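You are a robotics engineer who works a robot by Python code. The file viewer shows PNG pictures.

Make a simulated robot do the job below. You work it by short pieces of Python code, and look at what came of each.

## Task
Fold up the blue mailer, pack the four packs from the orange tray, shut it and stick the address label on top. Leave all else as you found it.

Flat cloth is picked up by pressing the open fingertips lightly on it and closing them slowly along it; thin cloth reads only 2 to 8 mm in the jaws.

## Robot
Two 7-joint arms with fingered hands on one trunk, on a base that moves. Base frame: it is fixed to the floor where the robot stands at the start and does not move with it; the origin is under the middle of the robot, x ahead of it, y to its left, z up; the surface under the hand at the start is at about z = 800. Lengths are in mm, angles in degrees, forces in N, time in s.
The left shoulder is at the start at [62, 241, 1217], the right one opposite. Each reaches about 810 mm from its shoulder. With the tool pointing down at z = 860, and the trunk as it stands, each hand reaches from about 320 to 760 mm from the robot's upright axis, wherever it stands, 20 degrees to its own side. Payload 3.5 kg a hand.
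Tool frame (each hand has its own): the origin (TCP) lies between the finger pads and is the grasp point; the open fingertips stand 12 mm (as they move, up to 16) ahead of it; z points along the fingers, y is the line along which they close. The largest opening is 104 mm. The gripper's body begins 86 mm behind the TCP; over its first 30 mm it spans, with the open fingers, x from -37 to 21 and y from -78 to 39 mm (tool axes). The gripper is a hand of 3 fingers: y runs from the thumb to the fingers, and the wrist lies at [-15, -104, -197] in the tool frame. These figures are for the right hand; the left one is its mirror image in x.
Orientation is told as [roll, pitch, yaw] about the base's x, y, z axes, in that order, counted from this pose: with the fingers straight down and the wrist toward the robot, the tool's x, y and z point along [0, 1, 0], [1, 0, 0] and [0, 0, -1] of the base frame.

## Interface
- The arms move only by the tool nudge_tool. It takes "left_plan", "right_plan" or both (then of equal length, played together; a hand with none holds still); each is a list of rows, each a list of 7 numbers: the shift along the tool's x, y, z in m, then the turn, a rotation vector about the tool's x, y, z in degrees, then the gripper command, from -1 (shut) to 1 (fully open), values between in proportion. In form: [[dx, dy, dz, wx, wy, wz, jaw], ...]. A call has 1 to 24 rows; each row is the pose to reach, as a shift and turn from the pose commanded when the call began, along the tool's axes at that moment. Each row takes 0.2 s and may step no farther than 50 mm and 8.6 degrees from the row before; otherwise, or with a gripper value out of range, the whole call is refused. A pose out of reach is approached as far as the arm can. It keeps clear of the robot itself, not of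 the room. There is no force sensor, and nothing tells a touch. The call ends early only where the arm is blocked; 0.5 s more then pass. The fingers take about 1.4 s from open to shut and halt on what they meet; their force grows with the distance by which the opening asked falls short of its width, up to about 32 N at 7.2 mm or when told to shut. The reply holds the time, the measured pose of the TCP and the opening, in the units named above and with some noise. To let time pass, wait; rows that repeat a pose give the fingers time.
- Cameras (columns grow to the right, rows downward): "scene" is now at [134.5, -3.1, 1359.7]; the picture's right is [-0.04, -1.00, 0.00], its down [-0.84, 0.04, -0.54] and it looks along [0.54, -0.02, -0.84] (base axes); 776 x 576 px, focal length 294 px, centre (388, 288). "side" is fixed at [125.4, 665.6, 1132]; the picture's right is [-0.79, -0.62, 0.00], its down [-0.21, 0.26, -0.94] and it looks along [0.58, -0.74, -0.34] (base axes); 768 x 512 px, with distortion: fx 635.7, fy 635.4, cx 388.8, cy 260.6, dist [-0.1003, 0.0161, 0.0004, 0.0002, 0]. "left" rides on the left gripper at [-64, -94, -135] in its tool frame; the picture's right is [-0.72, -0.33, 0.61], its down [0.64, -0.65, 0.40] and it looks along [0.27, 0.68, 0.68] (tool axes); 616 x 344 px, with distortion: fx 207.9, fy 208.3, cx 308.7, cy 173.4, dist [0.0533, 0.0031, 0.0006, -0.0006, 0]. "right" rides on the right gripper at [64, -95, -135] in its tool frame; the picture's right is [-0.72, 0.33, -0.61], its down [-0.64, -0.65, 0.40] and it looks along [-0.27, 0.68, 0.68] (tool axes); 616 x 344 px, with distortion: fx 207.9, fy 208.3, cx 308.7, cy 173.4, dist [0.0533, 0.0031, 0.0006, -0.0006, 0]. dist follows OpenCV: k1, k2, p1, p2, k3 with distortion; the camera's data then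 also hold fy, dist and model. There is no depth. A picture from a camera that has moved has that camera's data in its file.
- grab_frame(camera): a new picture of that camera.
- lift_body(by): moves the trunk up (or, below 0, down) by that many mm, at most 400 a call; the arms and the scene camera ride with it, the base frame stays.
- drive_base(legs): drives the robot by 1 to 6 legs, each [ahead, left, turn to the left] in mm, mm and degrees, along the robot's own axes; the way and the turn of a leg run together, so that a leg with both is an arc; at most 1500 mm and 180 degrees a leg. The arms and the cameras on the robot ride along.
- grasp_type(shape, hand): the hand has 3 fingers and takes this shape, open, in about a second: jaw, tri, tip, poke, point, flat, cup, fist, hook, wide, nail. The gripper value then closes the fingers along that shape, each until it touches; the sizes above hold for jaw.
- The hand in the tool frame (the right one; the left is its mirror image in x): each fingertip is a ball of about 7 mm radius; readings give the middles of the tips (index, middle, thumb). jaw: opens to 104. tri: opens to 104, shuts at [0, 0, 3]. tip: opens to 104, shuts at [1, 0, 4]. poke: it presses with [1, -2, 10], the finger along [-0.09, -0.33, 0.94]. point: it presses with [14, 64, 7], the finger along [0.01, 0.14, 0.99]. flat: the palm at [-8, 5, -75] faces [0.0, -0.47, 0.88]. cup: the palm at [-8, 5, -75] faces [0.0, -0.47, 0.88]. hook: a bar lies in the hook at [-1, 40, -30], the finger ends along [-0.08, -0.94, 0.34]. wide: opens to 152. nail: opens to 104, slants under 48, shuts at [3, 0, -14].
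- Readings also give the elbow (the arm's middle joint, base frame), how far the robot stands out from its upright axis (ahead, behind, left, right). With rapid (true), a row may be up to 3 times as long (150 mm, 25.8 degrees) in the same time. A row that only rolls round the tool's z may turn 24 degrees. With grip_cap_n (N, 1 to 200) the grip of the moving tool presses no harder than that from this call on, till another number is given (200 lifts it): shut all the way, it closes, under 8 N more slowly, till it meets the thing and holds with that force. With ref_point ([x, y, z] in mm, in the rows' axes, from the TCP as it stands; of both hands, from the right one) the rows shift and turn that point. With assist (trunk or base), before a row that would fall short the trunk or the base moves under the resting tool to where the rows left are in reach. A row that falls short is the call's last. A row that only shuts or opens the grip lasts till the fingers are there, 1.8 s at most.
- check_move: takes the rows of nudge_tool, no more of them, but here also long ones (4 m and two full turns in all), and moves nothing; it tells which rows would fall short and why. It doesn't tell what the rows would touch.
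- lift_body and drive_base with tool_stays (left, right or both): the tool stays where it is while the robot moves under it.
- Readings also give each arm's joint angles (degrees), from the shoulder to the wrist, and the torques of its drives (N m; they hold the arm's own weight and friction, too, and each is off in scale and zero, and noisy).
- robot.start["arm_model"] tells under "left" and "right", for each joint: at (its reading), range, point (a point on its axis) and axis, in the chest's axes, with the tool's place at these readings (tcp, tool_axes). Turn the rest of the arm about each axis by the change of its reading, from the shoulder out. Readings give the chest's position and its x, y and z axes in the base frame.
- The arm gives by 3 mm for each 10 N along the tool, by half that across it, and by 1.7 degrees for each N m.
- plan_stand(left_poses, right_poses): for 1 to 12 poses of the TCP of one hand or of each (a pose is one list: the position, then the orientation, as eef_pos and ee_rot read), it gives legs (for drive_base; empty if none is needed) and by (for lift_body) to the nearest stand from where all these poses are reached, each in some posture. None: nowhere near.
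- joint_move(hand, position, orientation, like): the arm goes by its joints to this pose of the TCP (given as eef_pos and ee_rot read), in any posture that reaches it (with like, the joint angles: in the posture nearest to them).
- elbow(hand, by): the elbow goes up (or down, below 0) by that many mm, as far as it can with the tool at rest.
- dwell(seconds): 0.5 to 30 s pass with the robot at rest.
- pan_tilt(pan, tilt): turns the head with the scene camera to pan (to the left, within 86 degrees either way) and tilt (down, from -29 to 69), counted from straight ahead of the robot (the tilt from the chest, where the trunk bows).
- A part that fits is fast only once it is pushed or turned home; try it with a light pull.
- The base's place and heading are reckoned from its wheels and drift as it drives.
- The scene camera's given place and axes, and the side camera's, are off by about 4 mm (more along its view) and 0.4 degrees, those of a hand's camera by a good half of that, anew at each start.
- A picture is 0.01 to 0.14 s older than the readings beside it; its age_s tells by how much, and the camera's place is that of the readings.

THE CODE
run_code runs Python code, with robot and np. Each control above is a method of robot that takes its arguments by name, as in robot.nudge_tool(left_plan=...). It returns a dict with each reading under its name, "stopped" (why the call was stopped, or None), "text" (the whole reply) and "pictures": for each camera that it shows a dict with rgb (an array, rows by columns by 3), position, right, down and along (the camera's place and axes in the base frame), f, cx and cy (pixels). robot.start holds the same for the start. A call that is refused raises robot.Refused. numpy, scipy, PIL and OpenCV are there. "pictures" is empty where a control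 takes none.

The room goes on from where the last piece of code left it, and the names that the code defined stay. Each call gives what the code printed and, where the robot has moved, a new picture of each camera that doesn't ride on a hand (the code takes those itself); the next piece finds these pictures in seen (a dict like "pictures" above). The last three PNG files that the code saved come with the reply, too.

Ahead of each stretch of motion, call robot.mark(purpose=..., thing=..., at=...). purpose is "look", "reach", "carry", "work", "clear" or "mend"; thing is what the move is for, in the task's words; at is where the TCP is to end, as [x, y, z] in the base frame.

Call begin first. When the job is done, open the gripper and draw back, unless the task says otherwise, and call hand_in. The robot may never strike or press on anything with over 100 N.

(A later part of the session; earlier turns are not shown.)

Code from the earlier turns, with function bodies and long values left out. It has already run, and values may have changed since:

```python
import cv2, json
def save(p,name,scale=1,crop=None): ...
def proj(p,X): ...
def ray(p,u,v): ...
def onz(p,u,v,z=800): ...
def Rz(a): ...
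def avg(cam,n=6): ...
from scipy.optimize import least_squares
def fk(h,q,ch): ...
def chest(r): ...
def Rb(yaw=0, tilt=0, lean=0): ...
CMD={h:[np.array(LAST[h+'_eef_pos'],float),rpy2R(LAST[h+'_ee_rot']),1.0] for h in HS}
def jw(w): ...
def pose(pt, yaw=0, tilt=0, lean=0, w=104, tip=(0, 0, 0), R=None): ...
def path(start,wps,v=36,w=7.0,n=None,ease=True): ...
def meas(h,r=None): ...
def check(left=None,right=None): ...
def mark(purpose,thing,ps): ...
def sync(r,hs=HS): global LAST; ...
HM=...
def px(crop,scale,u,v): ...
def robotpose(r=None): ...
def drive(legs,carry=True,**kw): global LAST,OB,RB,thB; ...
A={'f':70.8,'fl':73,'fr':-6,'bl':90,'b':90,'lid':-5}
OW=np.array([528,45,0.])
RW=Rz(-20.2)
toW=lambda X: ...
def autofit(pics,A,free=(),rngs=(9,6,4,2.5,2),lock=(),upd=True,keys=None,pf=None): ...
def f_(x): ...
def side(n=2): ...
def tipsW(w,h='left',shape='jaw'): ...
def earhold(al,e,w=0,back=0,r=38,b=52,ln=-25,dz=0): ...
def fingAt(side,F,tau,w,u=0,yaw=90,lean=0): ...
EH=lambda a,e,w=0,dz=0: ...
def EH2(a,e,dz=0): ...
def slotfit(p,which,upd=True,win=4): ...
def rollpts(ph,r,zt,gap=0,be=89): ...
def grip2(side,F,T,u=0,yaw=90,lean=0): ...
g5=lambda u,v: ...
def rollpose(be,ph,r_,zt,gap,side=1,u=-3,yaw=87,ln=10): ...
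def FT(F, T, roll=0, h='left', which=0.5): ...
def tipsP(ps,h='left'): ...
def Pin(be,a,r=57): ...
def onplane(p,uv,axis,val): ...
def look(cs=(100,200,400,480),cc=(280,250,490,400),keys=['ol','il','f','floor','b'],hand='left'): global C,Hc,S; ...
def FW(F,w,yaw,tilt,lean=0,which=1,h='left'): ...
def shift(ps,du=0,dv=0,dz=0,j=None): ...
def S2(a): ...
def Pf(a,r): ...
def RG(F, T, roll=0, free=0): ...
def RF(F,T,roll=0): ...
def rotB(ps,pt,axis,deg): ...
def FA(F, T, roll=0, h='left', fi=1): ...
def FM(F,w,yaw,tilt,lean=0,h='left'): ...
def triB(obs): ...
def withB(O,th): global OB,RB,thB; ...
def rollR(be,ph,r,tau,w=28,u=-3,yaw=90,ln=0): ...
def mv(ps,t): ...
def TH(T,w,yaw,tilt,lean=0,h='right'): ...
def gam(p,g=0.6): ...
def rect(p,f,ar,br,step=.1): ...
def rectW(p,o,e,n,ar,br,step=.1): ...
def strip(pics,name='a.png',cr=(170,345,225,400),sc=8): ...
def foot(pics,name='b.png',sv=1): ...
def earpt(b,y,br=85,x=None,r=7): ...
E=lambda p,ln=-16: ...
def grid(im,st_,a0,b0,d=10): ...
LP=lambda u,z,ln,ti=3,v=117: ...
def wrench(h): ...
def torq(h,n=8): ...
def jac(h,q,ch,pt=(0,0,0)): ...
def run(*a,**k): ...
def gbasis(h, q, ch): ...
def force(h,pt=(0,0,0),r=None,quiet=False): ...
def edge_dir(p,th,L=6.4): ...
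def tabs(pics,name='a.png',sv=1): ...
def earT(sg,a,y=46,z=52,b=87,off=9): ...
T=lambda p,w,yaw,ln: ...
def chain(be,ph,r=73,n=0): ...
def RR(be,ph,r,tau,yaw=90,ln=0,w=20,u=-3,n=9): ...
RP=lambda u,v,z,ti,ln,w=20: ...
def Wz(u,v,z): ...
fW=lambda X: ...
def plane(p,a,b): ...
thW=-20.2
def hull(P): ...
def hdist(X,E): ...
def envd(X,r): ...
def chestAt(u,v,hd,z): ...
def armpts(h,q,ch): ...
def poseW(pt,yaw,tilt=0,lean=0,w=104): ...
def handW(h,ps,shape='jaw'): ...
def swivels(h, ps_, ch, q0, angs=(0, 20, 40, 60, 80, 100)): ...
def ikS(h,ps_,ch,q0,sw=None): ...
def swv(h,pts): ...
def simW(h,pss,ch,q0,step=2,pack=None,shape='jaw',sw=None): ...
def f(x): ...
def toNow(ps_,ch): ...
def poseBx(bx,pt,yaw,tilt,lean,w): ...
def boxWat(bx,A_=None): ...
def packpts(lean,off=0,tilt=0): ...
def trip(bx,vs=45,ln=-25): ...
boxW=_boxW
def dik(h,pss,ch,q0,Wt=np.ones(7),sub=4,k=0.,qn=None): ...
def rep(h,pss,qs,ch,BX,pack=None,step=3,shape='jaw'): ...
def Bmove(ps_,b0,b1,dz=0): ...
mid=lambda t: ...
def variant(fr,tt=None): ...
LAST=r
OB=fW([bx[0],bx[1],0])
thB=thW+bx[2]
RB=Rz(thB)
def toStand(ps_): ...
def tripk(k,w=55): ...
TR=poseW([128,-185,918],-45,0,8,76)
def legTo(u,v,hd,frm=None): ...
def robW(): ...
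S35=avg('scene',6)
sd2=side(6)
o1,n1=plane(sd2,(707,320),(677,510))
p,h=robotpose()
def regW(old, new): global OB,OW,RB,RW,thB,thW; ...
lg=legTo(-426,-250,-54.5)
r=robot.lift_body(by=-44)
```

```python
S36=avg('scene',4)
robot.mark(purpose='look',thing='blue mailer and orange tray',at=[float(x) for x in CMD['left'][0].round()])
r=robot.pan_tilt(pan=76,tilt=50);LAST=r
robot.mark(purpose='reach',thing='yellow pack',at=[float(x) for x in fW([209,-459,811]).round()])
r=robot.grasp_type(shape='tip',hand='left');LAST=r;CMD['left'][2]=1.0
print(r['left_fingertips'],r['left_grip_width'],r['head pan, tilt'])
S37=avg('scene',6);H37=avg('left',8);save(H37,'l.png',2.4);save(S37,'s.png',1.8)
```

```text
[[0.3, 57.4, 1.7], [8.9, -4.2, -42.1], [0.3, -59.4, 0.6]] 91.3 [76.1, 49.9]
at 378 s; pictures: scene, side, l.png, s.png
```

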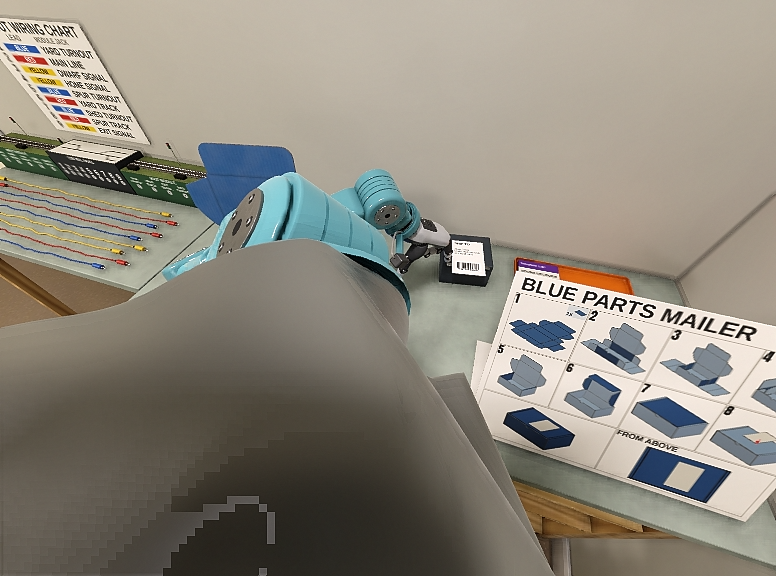

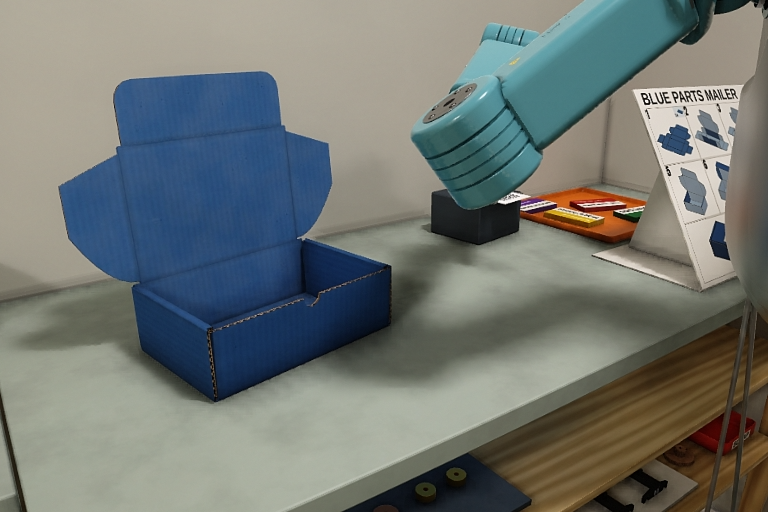

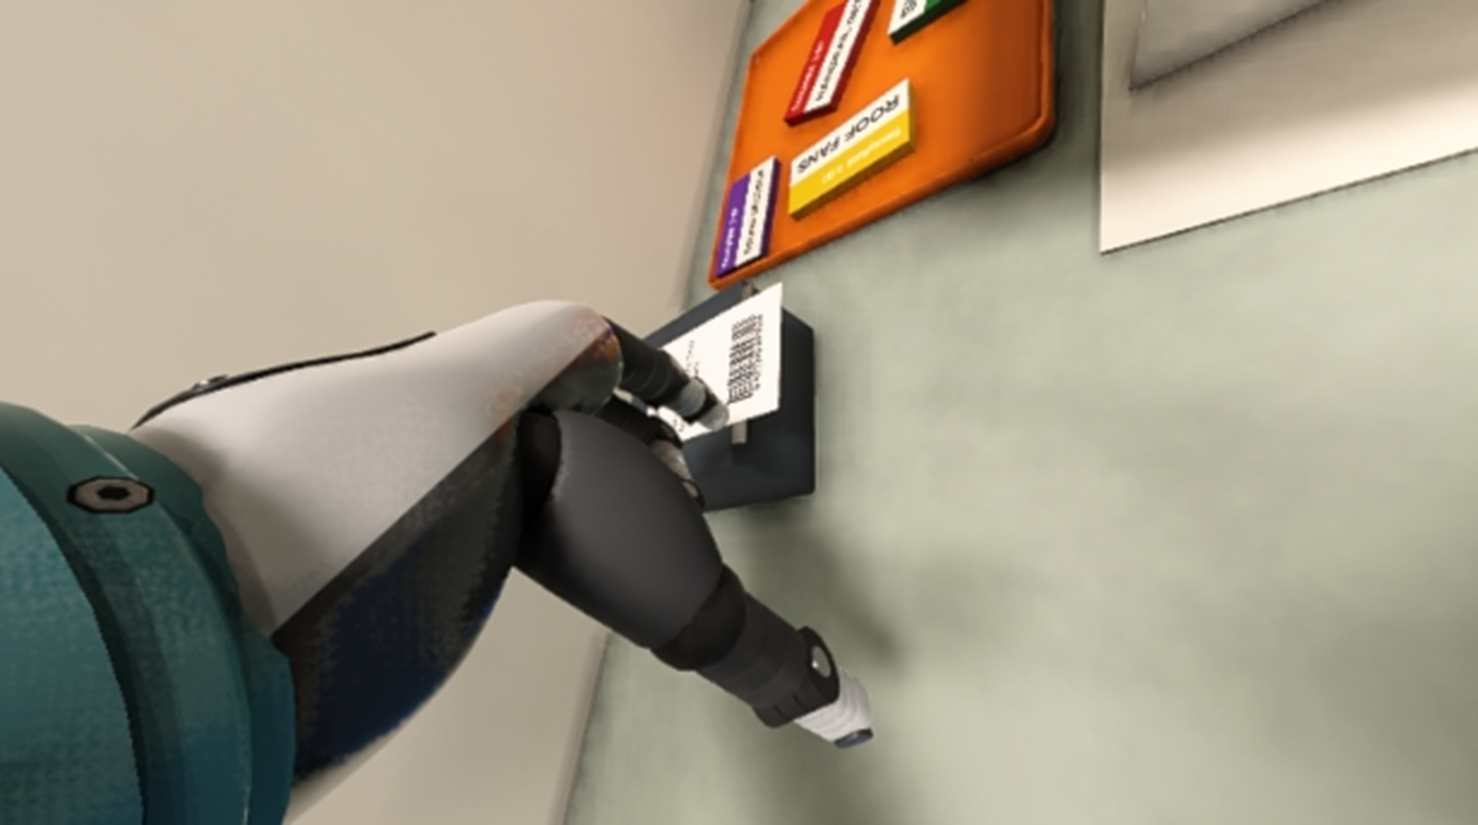

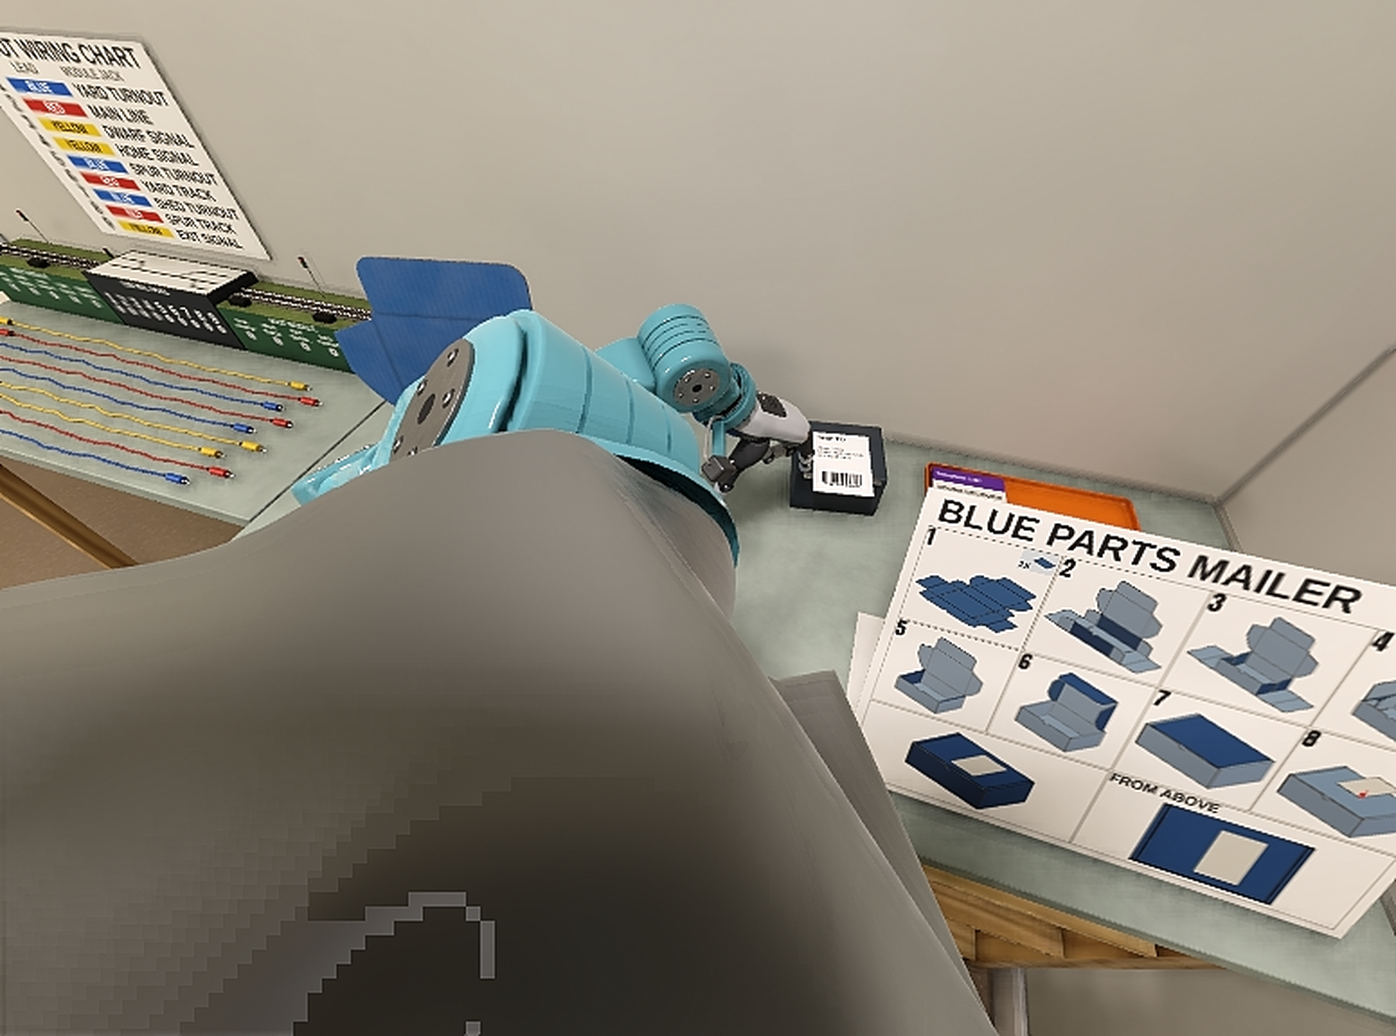

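```python
F8=(0,0,776,576)
a=lambda p,sc,uv,z:toW(onz(p,*px(F8,sc,*uv),z))[:2].round(1)
print('S37 tl',a(S37,1.8,(927,487),1062),'bl',a(S37,1.8,(862,725),801),'br',a(S37,1.8,(1338,937),801),'foot',a(S37,1.8,(858,613),802),'disp',a(S37,1.8,(790,507),801),a(S37,1.8,(877,514),801))
print('S36 tl',a(S36,1,(128.5,299.5),1062),'bl',a(S36,1,(283.5,416.5),801),'br',a(S36,1,(402.5,263.5),801),'tr',a(S36,1,(341.5,143.5),1062))
print('H foot',a(H37,2.4,(1101,252),802),'gus',a(H37,2.4,(1131,90),803),'disp',a(H37,2.4,(814,492),801),a(H37,2.4,(815,330),801))
for k,c in {'yellow':[(791,160),(908,80),(910,141),(789,214)],'purple':[(733,182),(774,157),(759,254),(717,275)],'red':[(785,120),(828,10),(833,104)]}.items():
    X=np.array([a(H37,2.4,uv,813.5) for uv in c]);print(k,X.tolist(),X.mean(0))
autofit([S37],A,keys=('tuck','dl','lid'),upd=False,rngs=(8,5,3,2))
def topW(p,name,z=813.5,ur=(400,60),vr=(-360,-700),step=.33):
    im=rectW(p,fW([ur[0],vr[0],z]),RW@np.array([0,-1.,0]),RW@np.array([-1.,0,0]),(0,vr[0]-vr[1]),(0,ur[0]-ur[1]),step).copy()
    for u in range(int(np.ceil(ur[1]/20))*20,ur[0]+1,20):
        y=int((ur[0]-u)/step);cv2.line(im,(0,y),(8,y),(0,255,255),1);cv2.putText(im,str(u),(10,y+4),0,.4,(0,255,255),1)
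    for v in range(int(np.ceil(vr[1]/20))*20,vr[0]+1,20):
        x=int((vr[0]-v)/step);cv2.line(im,(x,0),(x,8),(0,255,255),1);cv2.putText(im,str(v),(x-18,20),0,.4,(0,255,255),1)
    if name: save(im,name)
    return im
topW(H37,'a.png');
```

```text
S37 tl [  20.6 -349.1] bl [ -75.9 -373.8] br [-113.7 -779.3] foot [  57.6 -347.3] disp [ 198.2 -227.3] [ 228.2 -346.2]
S36 tl [  22.1 -349.2] bl [-130.1 -355.2] br [-114.5 -774.8] tr [  34.  -771.1]
H foot [  61.9 -347.7] gus [  54.6 -430.9] disp [ 202.7 -227.3] [ 226.2 -342. ]
yellow [[276.3, -501.0], [173.0, -511.2], [163.6, -457.0], [264.7, -444.5]] [ 219.4   -478.425]
purple [[353.8, -515.8], [299.8, -516.2], [291.2, -417.2], [343.8, -413.0]] [ 322.15 -465.55]
red [[295.8, -552.6], [269.6, -651.6], [240.1, -534.4]] [ 268.5        -579.53333333]
auto [  6.6 -10.    0. ] {} n 62 med 0.2
at 378 s; pictures: a.png
```

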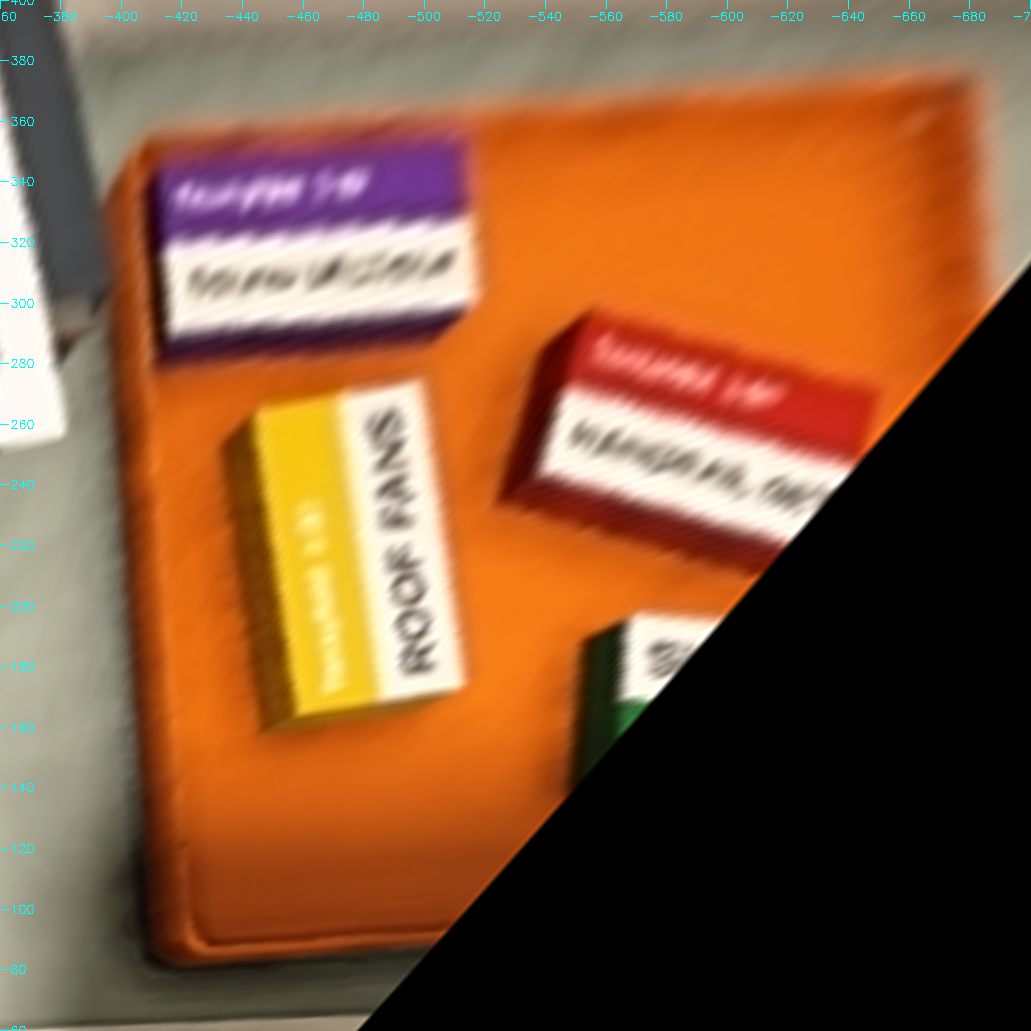

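```python
regW([(-131,-352),(58,-337),(20,-340),(196,-217),(55,210)],[(-130,-358),(60,-347.5),(21,-349),(200.5,-227.3),(65,199)])
HM['tip']={k:{'i':[(1,y,z) if j==0 else (x-3,y,z) for j,(x,y,z) in enumerate(v['i'])],'m':HM['nail'][104]['m'],'t':v['t']} for k,v in HM['jaw'].items()}
ch=chest(LAST);BX=boxW();print(robW(),toW(fk('left',np.array(LAST['left_joint angles']),ch)[2][1]).round())
def go(wps,purpose,thing,v=42,pack=None,step=4,dry=False,pre=(),post=(),h='left',shape='tip',**kw):
    P_=list(pre)+path(pre[-1] if pre else CMD[h],wps,v=v)+list(post);c=chest(LAST)
    rep(h,P_,dik(h,P_,c,LAST[h+'_joint angles'],sub=2),c,boxW(),pack=pack,step=step,shape=shape)
    if dry: check(**{h:P_});return P_
    mark(purpose,thing,P_);run(**{h:P_},**kw);return P_
wp=[poseW([175,-340,918],-68,0,15,72),poseW([212,-458,868],-83,0,20,72)]
go(wp,'reach','yellow pack',dry=True,step=2);
```

```text
reg [ 6.9 -8.8 -0.9] res [ 0.5 -0.7 -0.3  0.9  0.7 -0.  -1.  -1.5  0.1  1.4]
(np.float64(-432.3), np.float64(-254.9), np.float64(-54.8)) [-198. -164. 1218.]
0 [ 132 -209  918] [-38  37  48 136  46 -72   5] e 0 sw 61 arm box 142 hand disp 28
2 [ 159 -289  918] [-25  52  31 129  44 -69   6] e 0 sw 64 arm board 95 hand disp 30
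4 [ 183 -366  915] [ -2  62   5 118  45 -63   4] e 0 sw 69 arm board 62 hand board 36
6 [ 206 -440  879] [ 21  54 -16 102  43 -59 -11] e 0 sw 62 arm board 51 hand disp 47
7 [ 212 -458  868] [ 25  51 -19  97  43 -57 -15] e 0 sw 59 arm board 49 hand disp 61
left 8 ['every row is in reach']
at 380 s; pictures: scene, side
```

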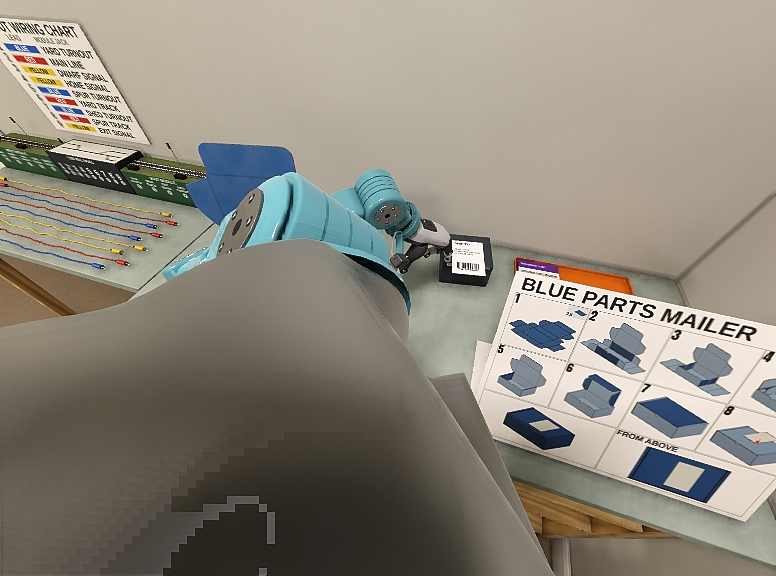

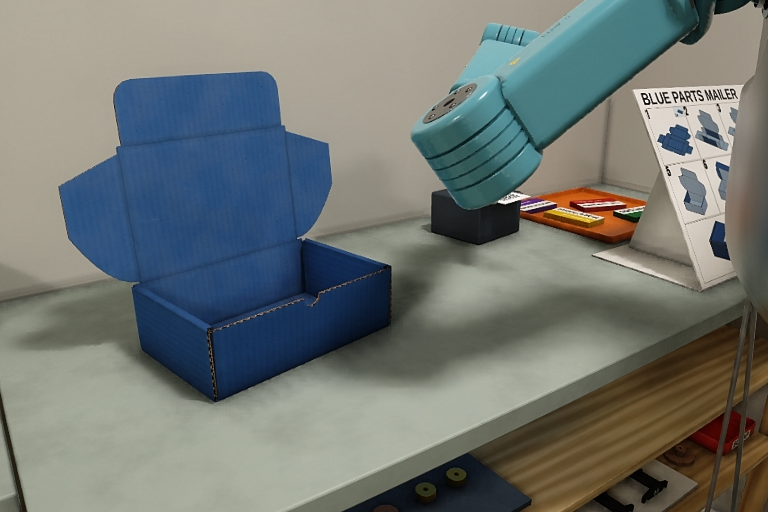

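```python
go(wp,'reach','yellow pack',step=99)
print(LAST['left_fingertips'])
H38=avg('left',8);save(H38,'l.png',2.4);topW(H38,'a.png');
```

```text
0 [ 132 -209  918] [-38  37  48 136  46 -72   5] e 0 sw 61 arm box 142 hand disp 28
7 [ 212 -458  868] [ 25  51 -19  97  43 -57 -15] e 0 sw 59 arm board 49 hand disp 61
["left joints allow a turn about the tool's z of: [160.0, -220.0]"]
t 382.2
left tcp [ -10.7 -685.2   69.3] err [-1.4  1.   1.3] rot [-0.1  0.   0.1] w 74.8 tips [[-15.0, -727.9, 64.9], [-18.4, -680.1, 116.8], [-5.0, -641.9, 67.3]] q [24.0, 50.0, -17.0, 98.0, 42.0, -58.0, -16.0]
right tcp [-615.4 -761.5   60.9] err [ 0.7  0.4 -1. ] rot [0. 0. 0.] w 30.1 tips [[-593.5, -758.3, 54.4], [-593.5, -772.2, 64.9], [-637.6, -762.8, 57.6]] q [8.0, 57.0, -42.0, 136.0, 9.0, -45.0, -12.0]
[[-0.8, 42.9, 4.5], [8.5, -4.0, -47.5], [-0.2, -43.6, 2.0]]
at 382 s; pictures: scene, side, l.png, a.png
```

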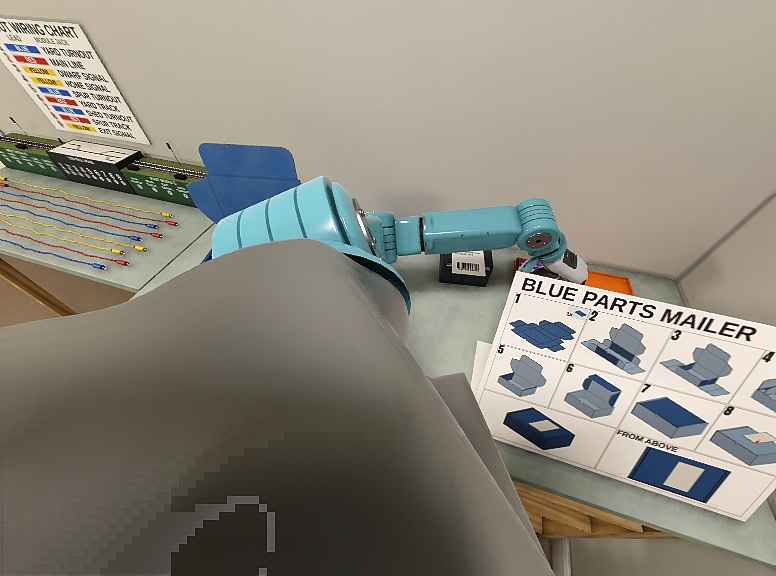

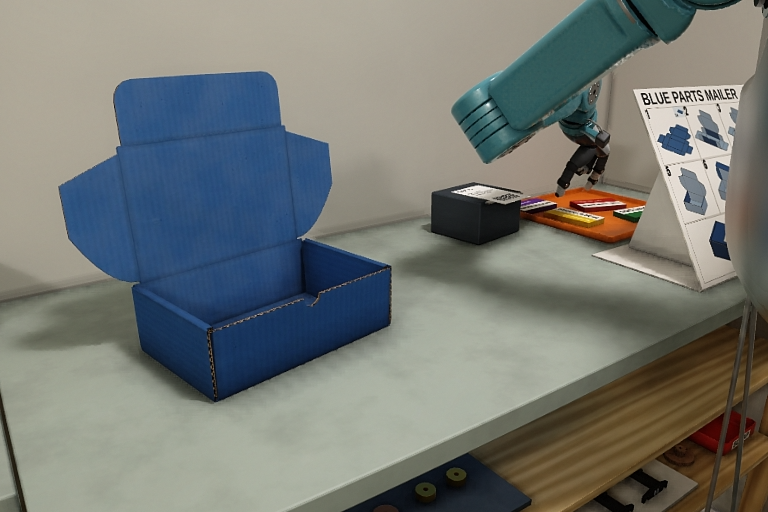

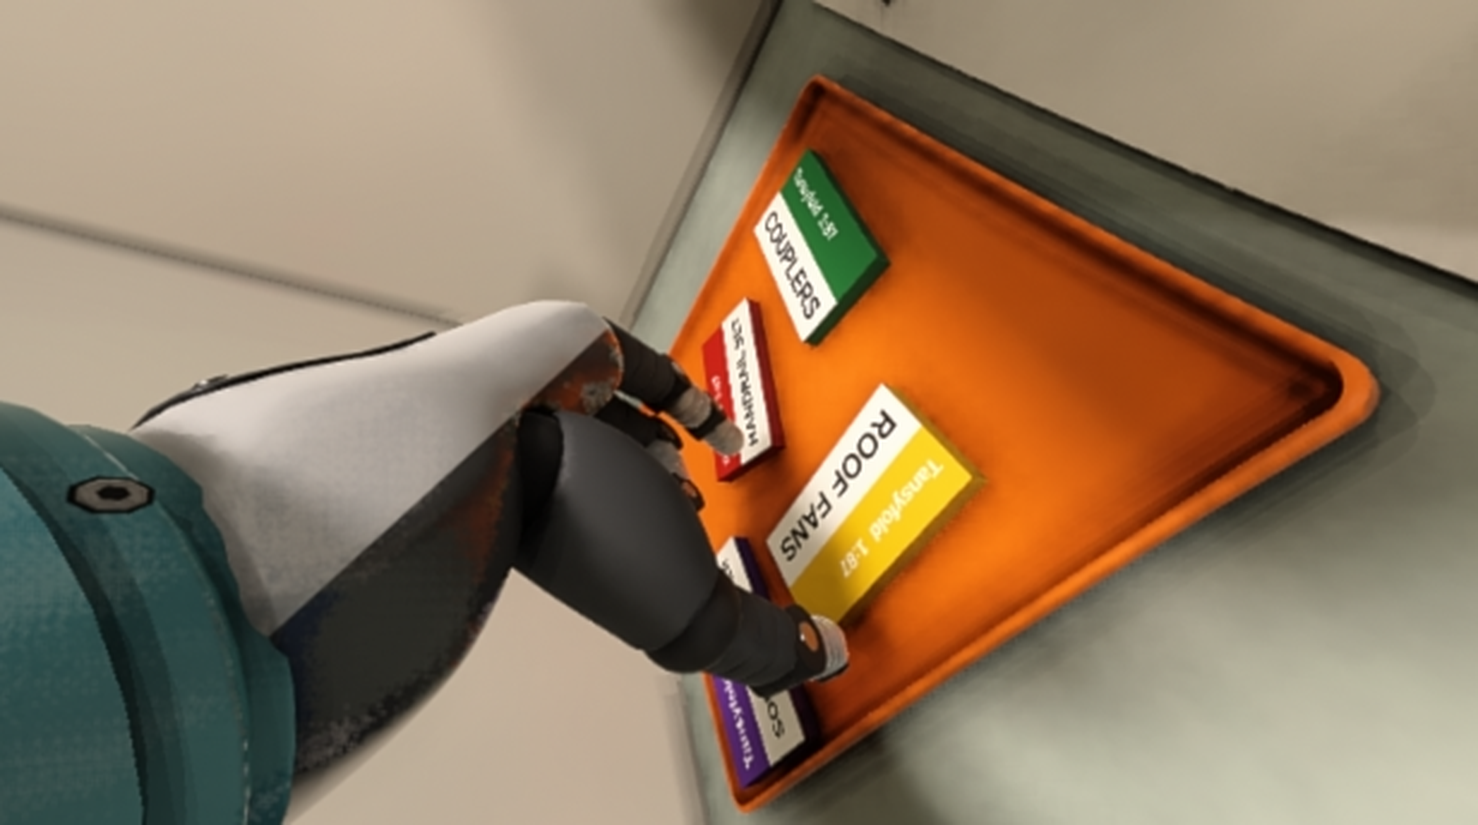

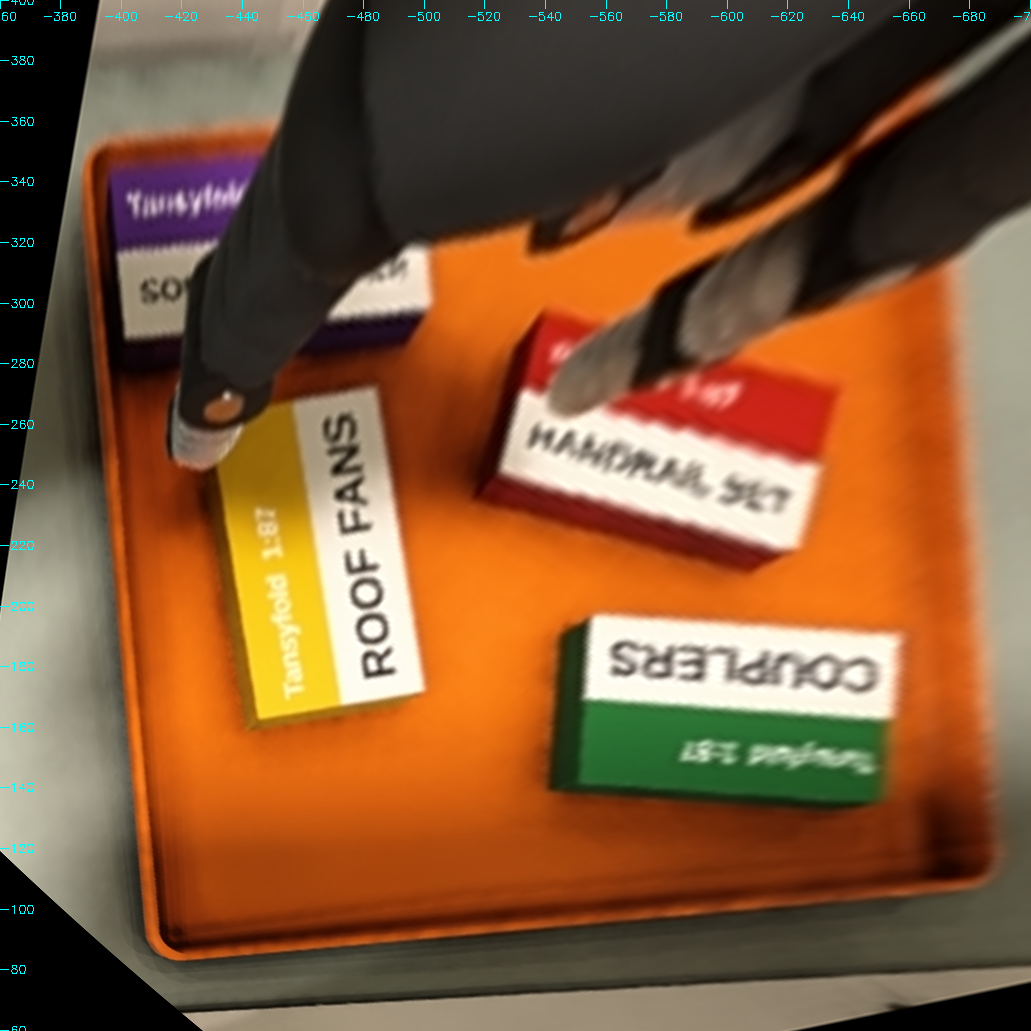

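```python
def tri(obs):
    M=np.zeros((3,3));b=np.zeros(3)
    for p,uv in obs:
        o,d=ray(p,*uv);d=d/np.linalg.norm(d);P=np.eye(3)-np.outer(d,d);M+=P;b+=P@o
    X=np.linalg.solve(M,b);return toW(X).round(1),[np.round(proj(p,X)[0]-uv,1).tolist() for p,uv in obs]
save(H37,'a.png',10,(290,0,400,120));save(H38,'b.png',7,(280,50,420,270))
for z in (810,813.5,817,820):
    i1=topW(H37,None,z,(300,140),(-420,-580),.5);i2=topW(H38,None,z,(300,140),(-420,-580),.5)
    g=lambda im:cv2.Canny(cv2.GaussianBlur(im[...,2],(0,0),1.5),30,60)
    w1=cv2.GaussianBlur(i1[...,2].astype(np.float32),(0,0),1);w2=cv2.GaussianBlur(i2[...,2].astype(np.float32),(0,0),1)
    t=w2[70:270,60:170];m=cv2.matchTemplate(w1,t,cv2.TM_CCOEFF_NORMED);k=np.unravel_index(m.argmax(),m.shape);print(z,(k[0]-70)*.5,(k[1]-60)*.5,m.max().round(2))
print(toW(H37['position']).round(),toW(H38['position']).round())
```

```text
810 -3.0 4.0 0.92
813.5 -2.0 2.0 0.92
817 -1.5 -0.5 0.91
820 -1.0 -2.5 0.91
[  -0. -178. 1042.] [  92. -375.  974.]
at 382 s; pictures: a.png, b.png
```

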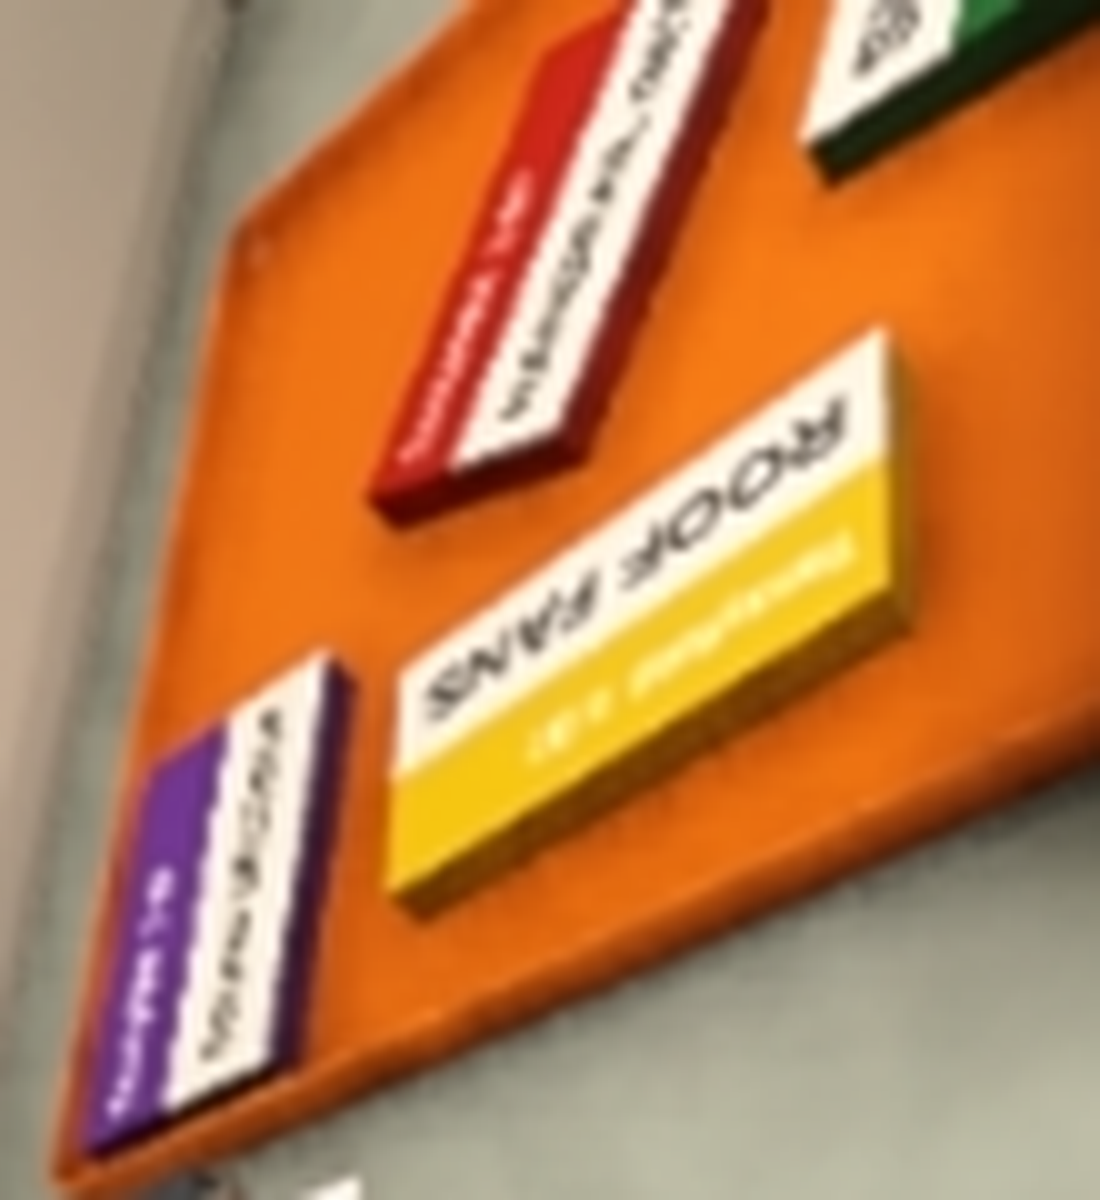

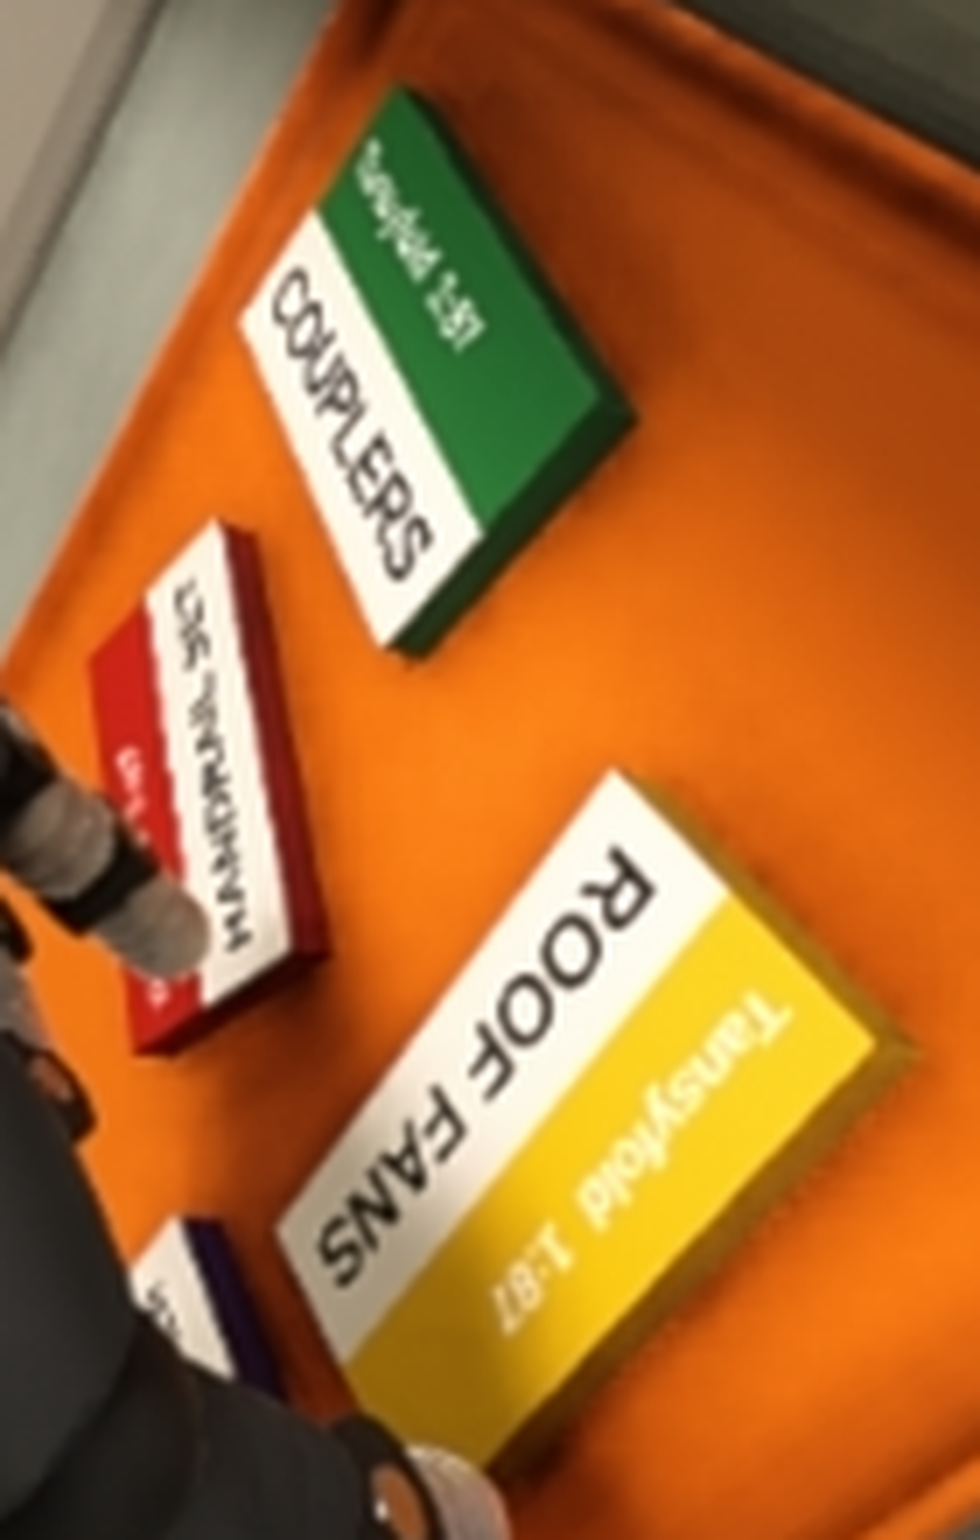

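```python
ca=(290,0,400,120);cb=(280,50,420,270)
pa=lambda u,v:(H37,np.array(px(ca,10,u,v)));pb=lambda u,v:(H38,np.array(px(cb,7,u,v)))
for nm,o in [('y FR',[pa(885,325),pb(612,767)]),('y FL',[pa(890,580),pb(876,1044)]),('y FLb',[pa(912,630),pb(920,1052)]),('y BR',[pa(400,672),pb(275,1235)]),('r FL',[pa(560,430),pb(293,950)]),('r FLb',[pa(585,463),pb(330,955)]),('g BL',[pa(800,143),pb(385,648)]),('g BLb',[pa(830,190),pb(418,660)]),('p FR',[pa(328,650),pb(177,1217)]),('p FRb',[pa(357,680),pb(218,1222)])]: print(nm,*tri(o))
def fitpack(p,cr,sc,uvs,z=816):
    X=np.array([toW(onz(p,*px(cr,sc,*uv),z))[:2] for uv in uvs]);print(X.round(1).tolist(),[round(np.linalg.norm(X[i]-X[i+1]),1) for i in range(len(X)-1)]);return X
Y=fitpack(H38,cb,7,[(876,1044),(612,767),(275,1235)]);c=(Y[0]+Y[2])/2;d=Y[2]-Y[1];print('yellow',c.round(1),np.degrees(np.arctan2(d[1],d[0])).round(1))
Gn=fitpack(H38,cb,7,[(385,648),(598,400),(400,85),(238,320)]);print('green',Gn.mean(0).round(1),np.degrees(np.arctan2(*(Gn[0]-Gn[3]+Gn[1]-Gn[2])[::-1]))-90)
Rd=fitpack(H38,cb,7,[(135,1050),(293,950),(216,518),(86,665)]);print('red',Rd.mean(0).round(1),np.degrees(np.arctan2(*(Rd[0]-Rd[3]+Rd[1]-Rd[2])[::-1]))-90)
save(H38,'a.png',12,(280,270,360,344))
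```

```text
y FR [ 171.5 -498.4  815.7] [[0.3, -0.2], [-0.3, 0.5]]
y FL [ 161.6 -443.7  816.7] [[0.1, -0.0], [-0.1, 0.1]]
y FLb [ 163.2 -444.4  805.7] [[0.5, -0.2], [-0.6, 0.7]]
y BR [ 270.6 -481.3  816.5] [[0.3, 0.1], [-0.5, 0.2]]
r FL [ 243.3 -523.4  814.3] [[0.1, 0.0], [-0.1, 0.1]]
r FLb [ 243.9 -524.   805.2] [[0.2, -0.0], [-0.2, 0.2]]
g BL [ 194.1 -549.1  818.2] [[0.5, -0.3], [-0.4, 0.6]]
g BLb [ 198.6 -556.9  803.1] [[0.3, -0.2], [-0.2, 0.3]]
p FR [ 296.7 -500.2  815.4] [[0.2, 0.1], [-0.3, 0.1]]
p FRb [ 295.5 -498.7  807.1] [[0.2, 0.1], [-0.3, 0.1]]
[[161.8, -444.0], [170.8, -498.3], [270.1, -481.4]] [np.float64(55.0), np.float64(100.8)]
yellow [ 216.  -462.7] 9.7
[[194.7, -551.7], [141.4, -547.9], [134.6, -645.1], [189.1, -653.1]] [np.float64(53.5), np.float64(97.4), np.float64(55.1)]
green [ 164.9 -599.5] -3.5579354844498994
[[293.4, -537.0], [241.5, -521.7], [216.6, -619.0], [270.4, -632.2]] [np.float64(54.1), np.float64(100.4), np.float64(55.4)]
red [ 255.5 -577.5] -13.944722003570533
at 382 s; pictures: a.png
```

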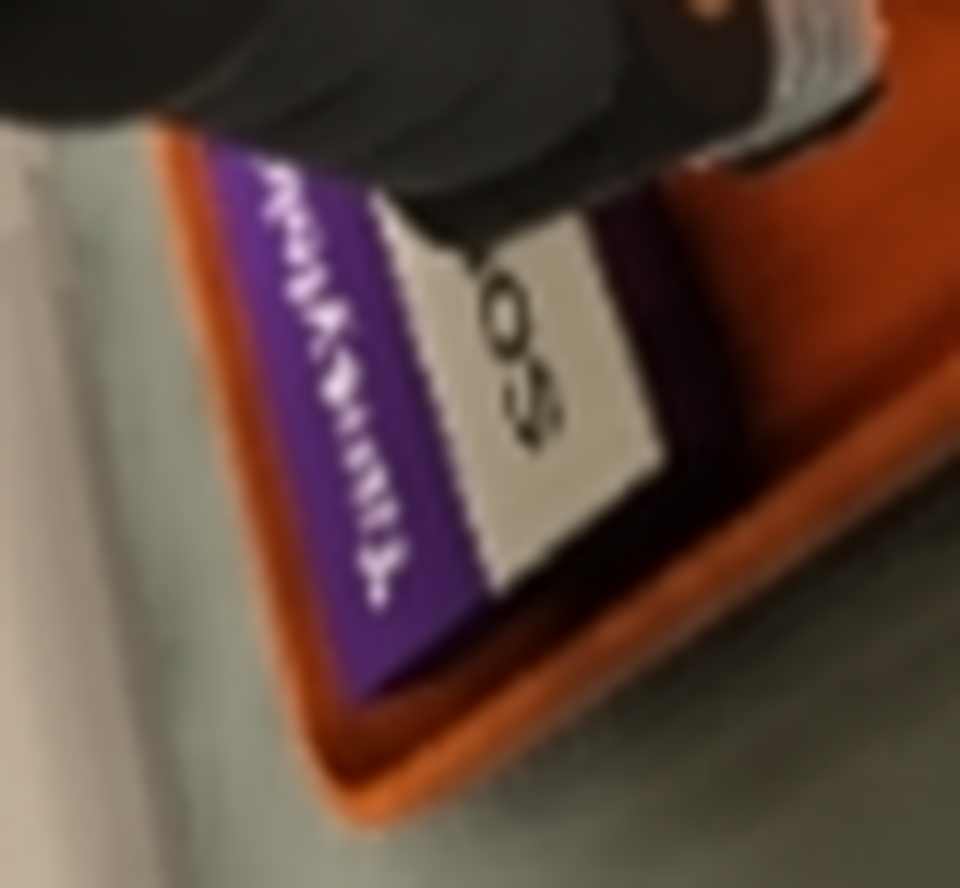

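```python
def tipW(pt,yaw,lean,w,tilt=1.3):
    R=RW@Rb(yaw,tilt,lean);return [fW(pt)-R@np.array([0,0,3.3]),R,jw(w)]
def tipB(pt,yaw,lean,w,tilt=1.3): return pose(pt,yaw,tilt,lean,w,tip=(0,0,3.3))
def tW(h='left'):
    p,R=meas(h);return toW(np.array(LAST[h+'_fingertips'])@R.T+p).round(1).tolist()
g=tipW([216,-463.5,811.3],-80.3,20,72)
go([shift(g,0,0,22),g],'reach','yellow pack',v=26,step=99,post=[shift(g,j=-1)],grip_cap_n=12)
print(tW(),LAST['left_grip_width']);force('left')
H=avg('left',4);save(H,'l.png',2.4)
```

```text
0 [ 213 -460  859] [ 24  49 -17  96  41 -57 -16] e 0 sw 57 arm board 48 hand disp 57
4 [ 215 -464  814] [ 22  45 -19  90  37 -50 -15] e 0 sw 56 arm board 55 hand disp 39
["left joints allow a turn about the tool's z of: [100.0, -180.0]"]
t 384.9
left tcp [  -8.2 -692.    16.8] err [-0.3  0.3  2.4] rot [ 0.2 -0.2  0. ] w 51.4 tips [[-8.8, -721.0, 13.8], [-16.2, -686.5, 64.2], [-2.1, -653.5, 13.8]] q [22.0, 45.0, -19.0, 90.0, 36.0, -51.0, -15.0]
right tcp [-615.8 -761.4   60.9] err [ 0.3  0.5 -1. ] rot [0. 0. 0.] w 30.1 tips [[-593.9, -758.2, 54.4], [-593.9, -772.2, 64.9], [-638.0, -762.8, 57.6]] q [8.0, 57.0, -42.0, 136.0, 9.0, -45.0, -12.0]
[[220.9, -491.7, 813.8], [205.4, -460.0, 864.2], [211.1, -424.6, 813.8]] 51.4
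left F on hand [ 1. -5. -0.] res [-1.  -0.1  0.8  0.4 -0.1  0.3  0. ]
at 385 s; pictures: scene, side, l.png
```

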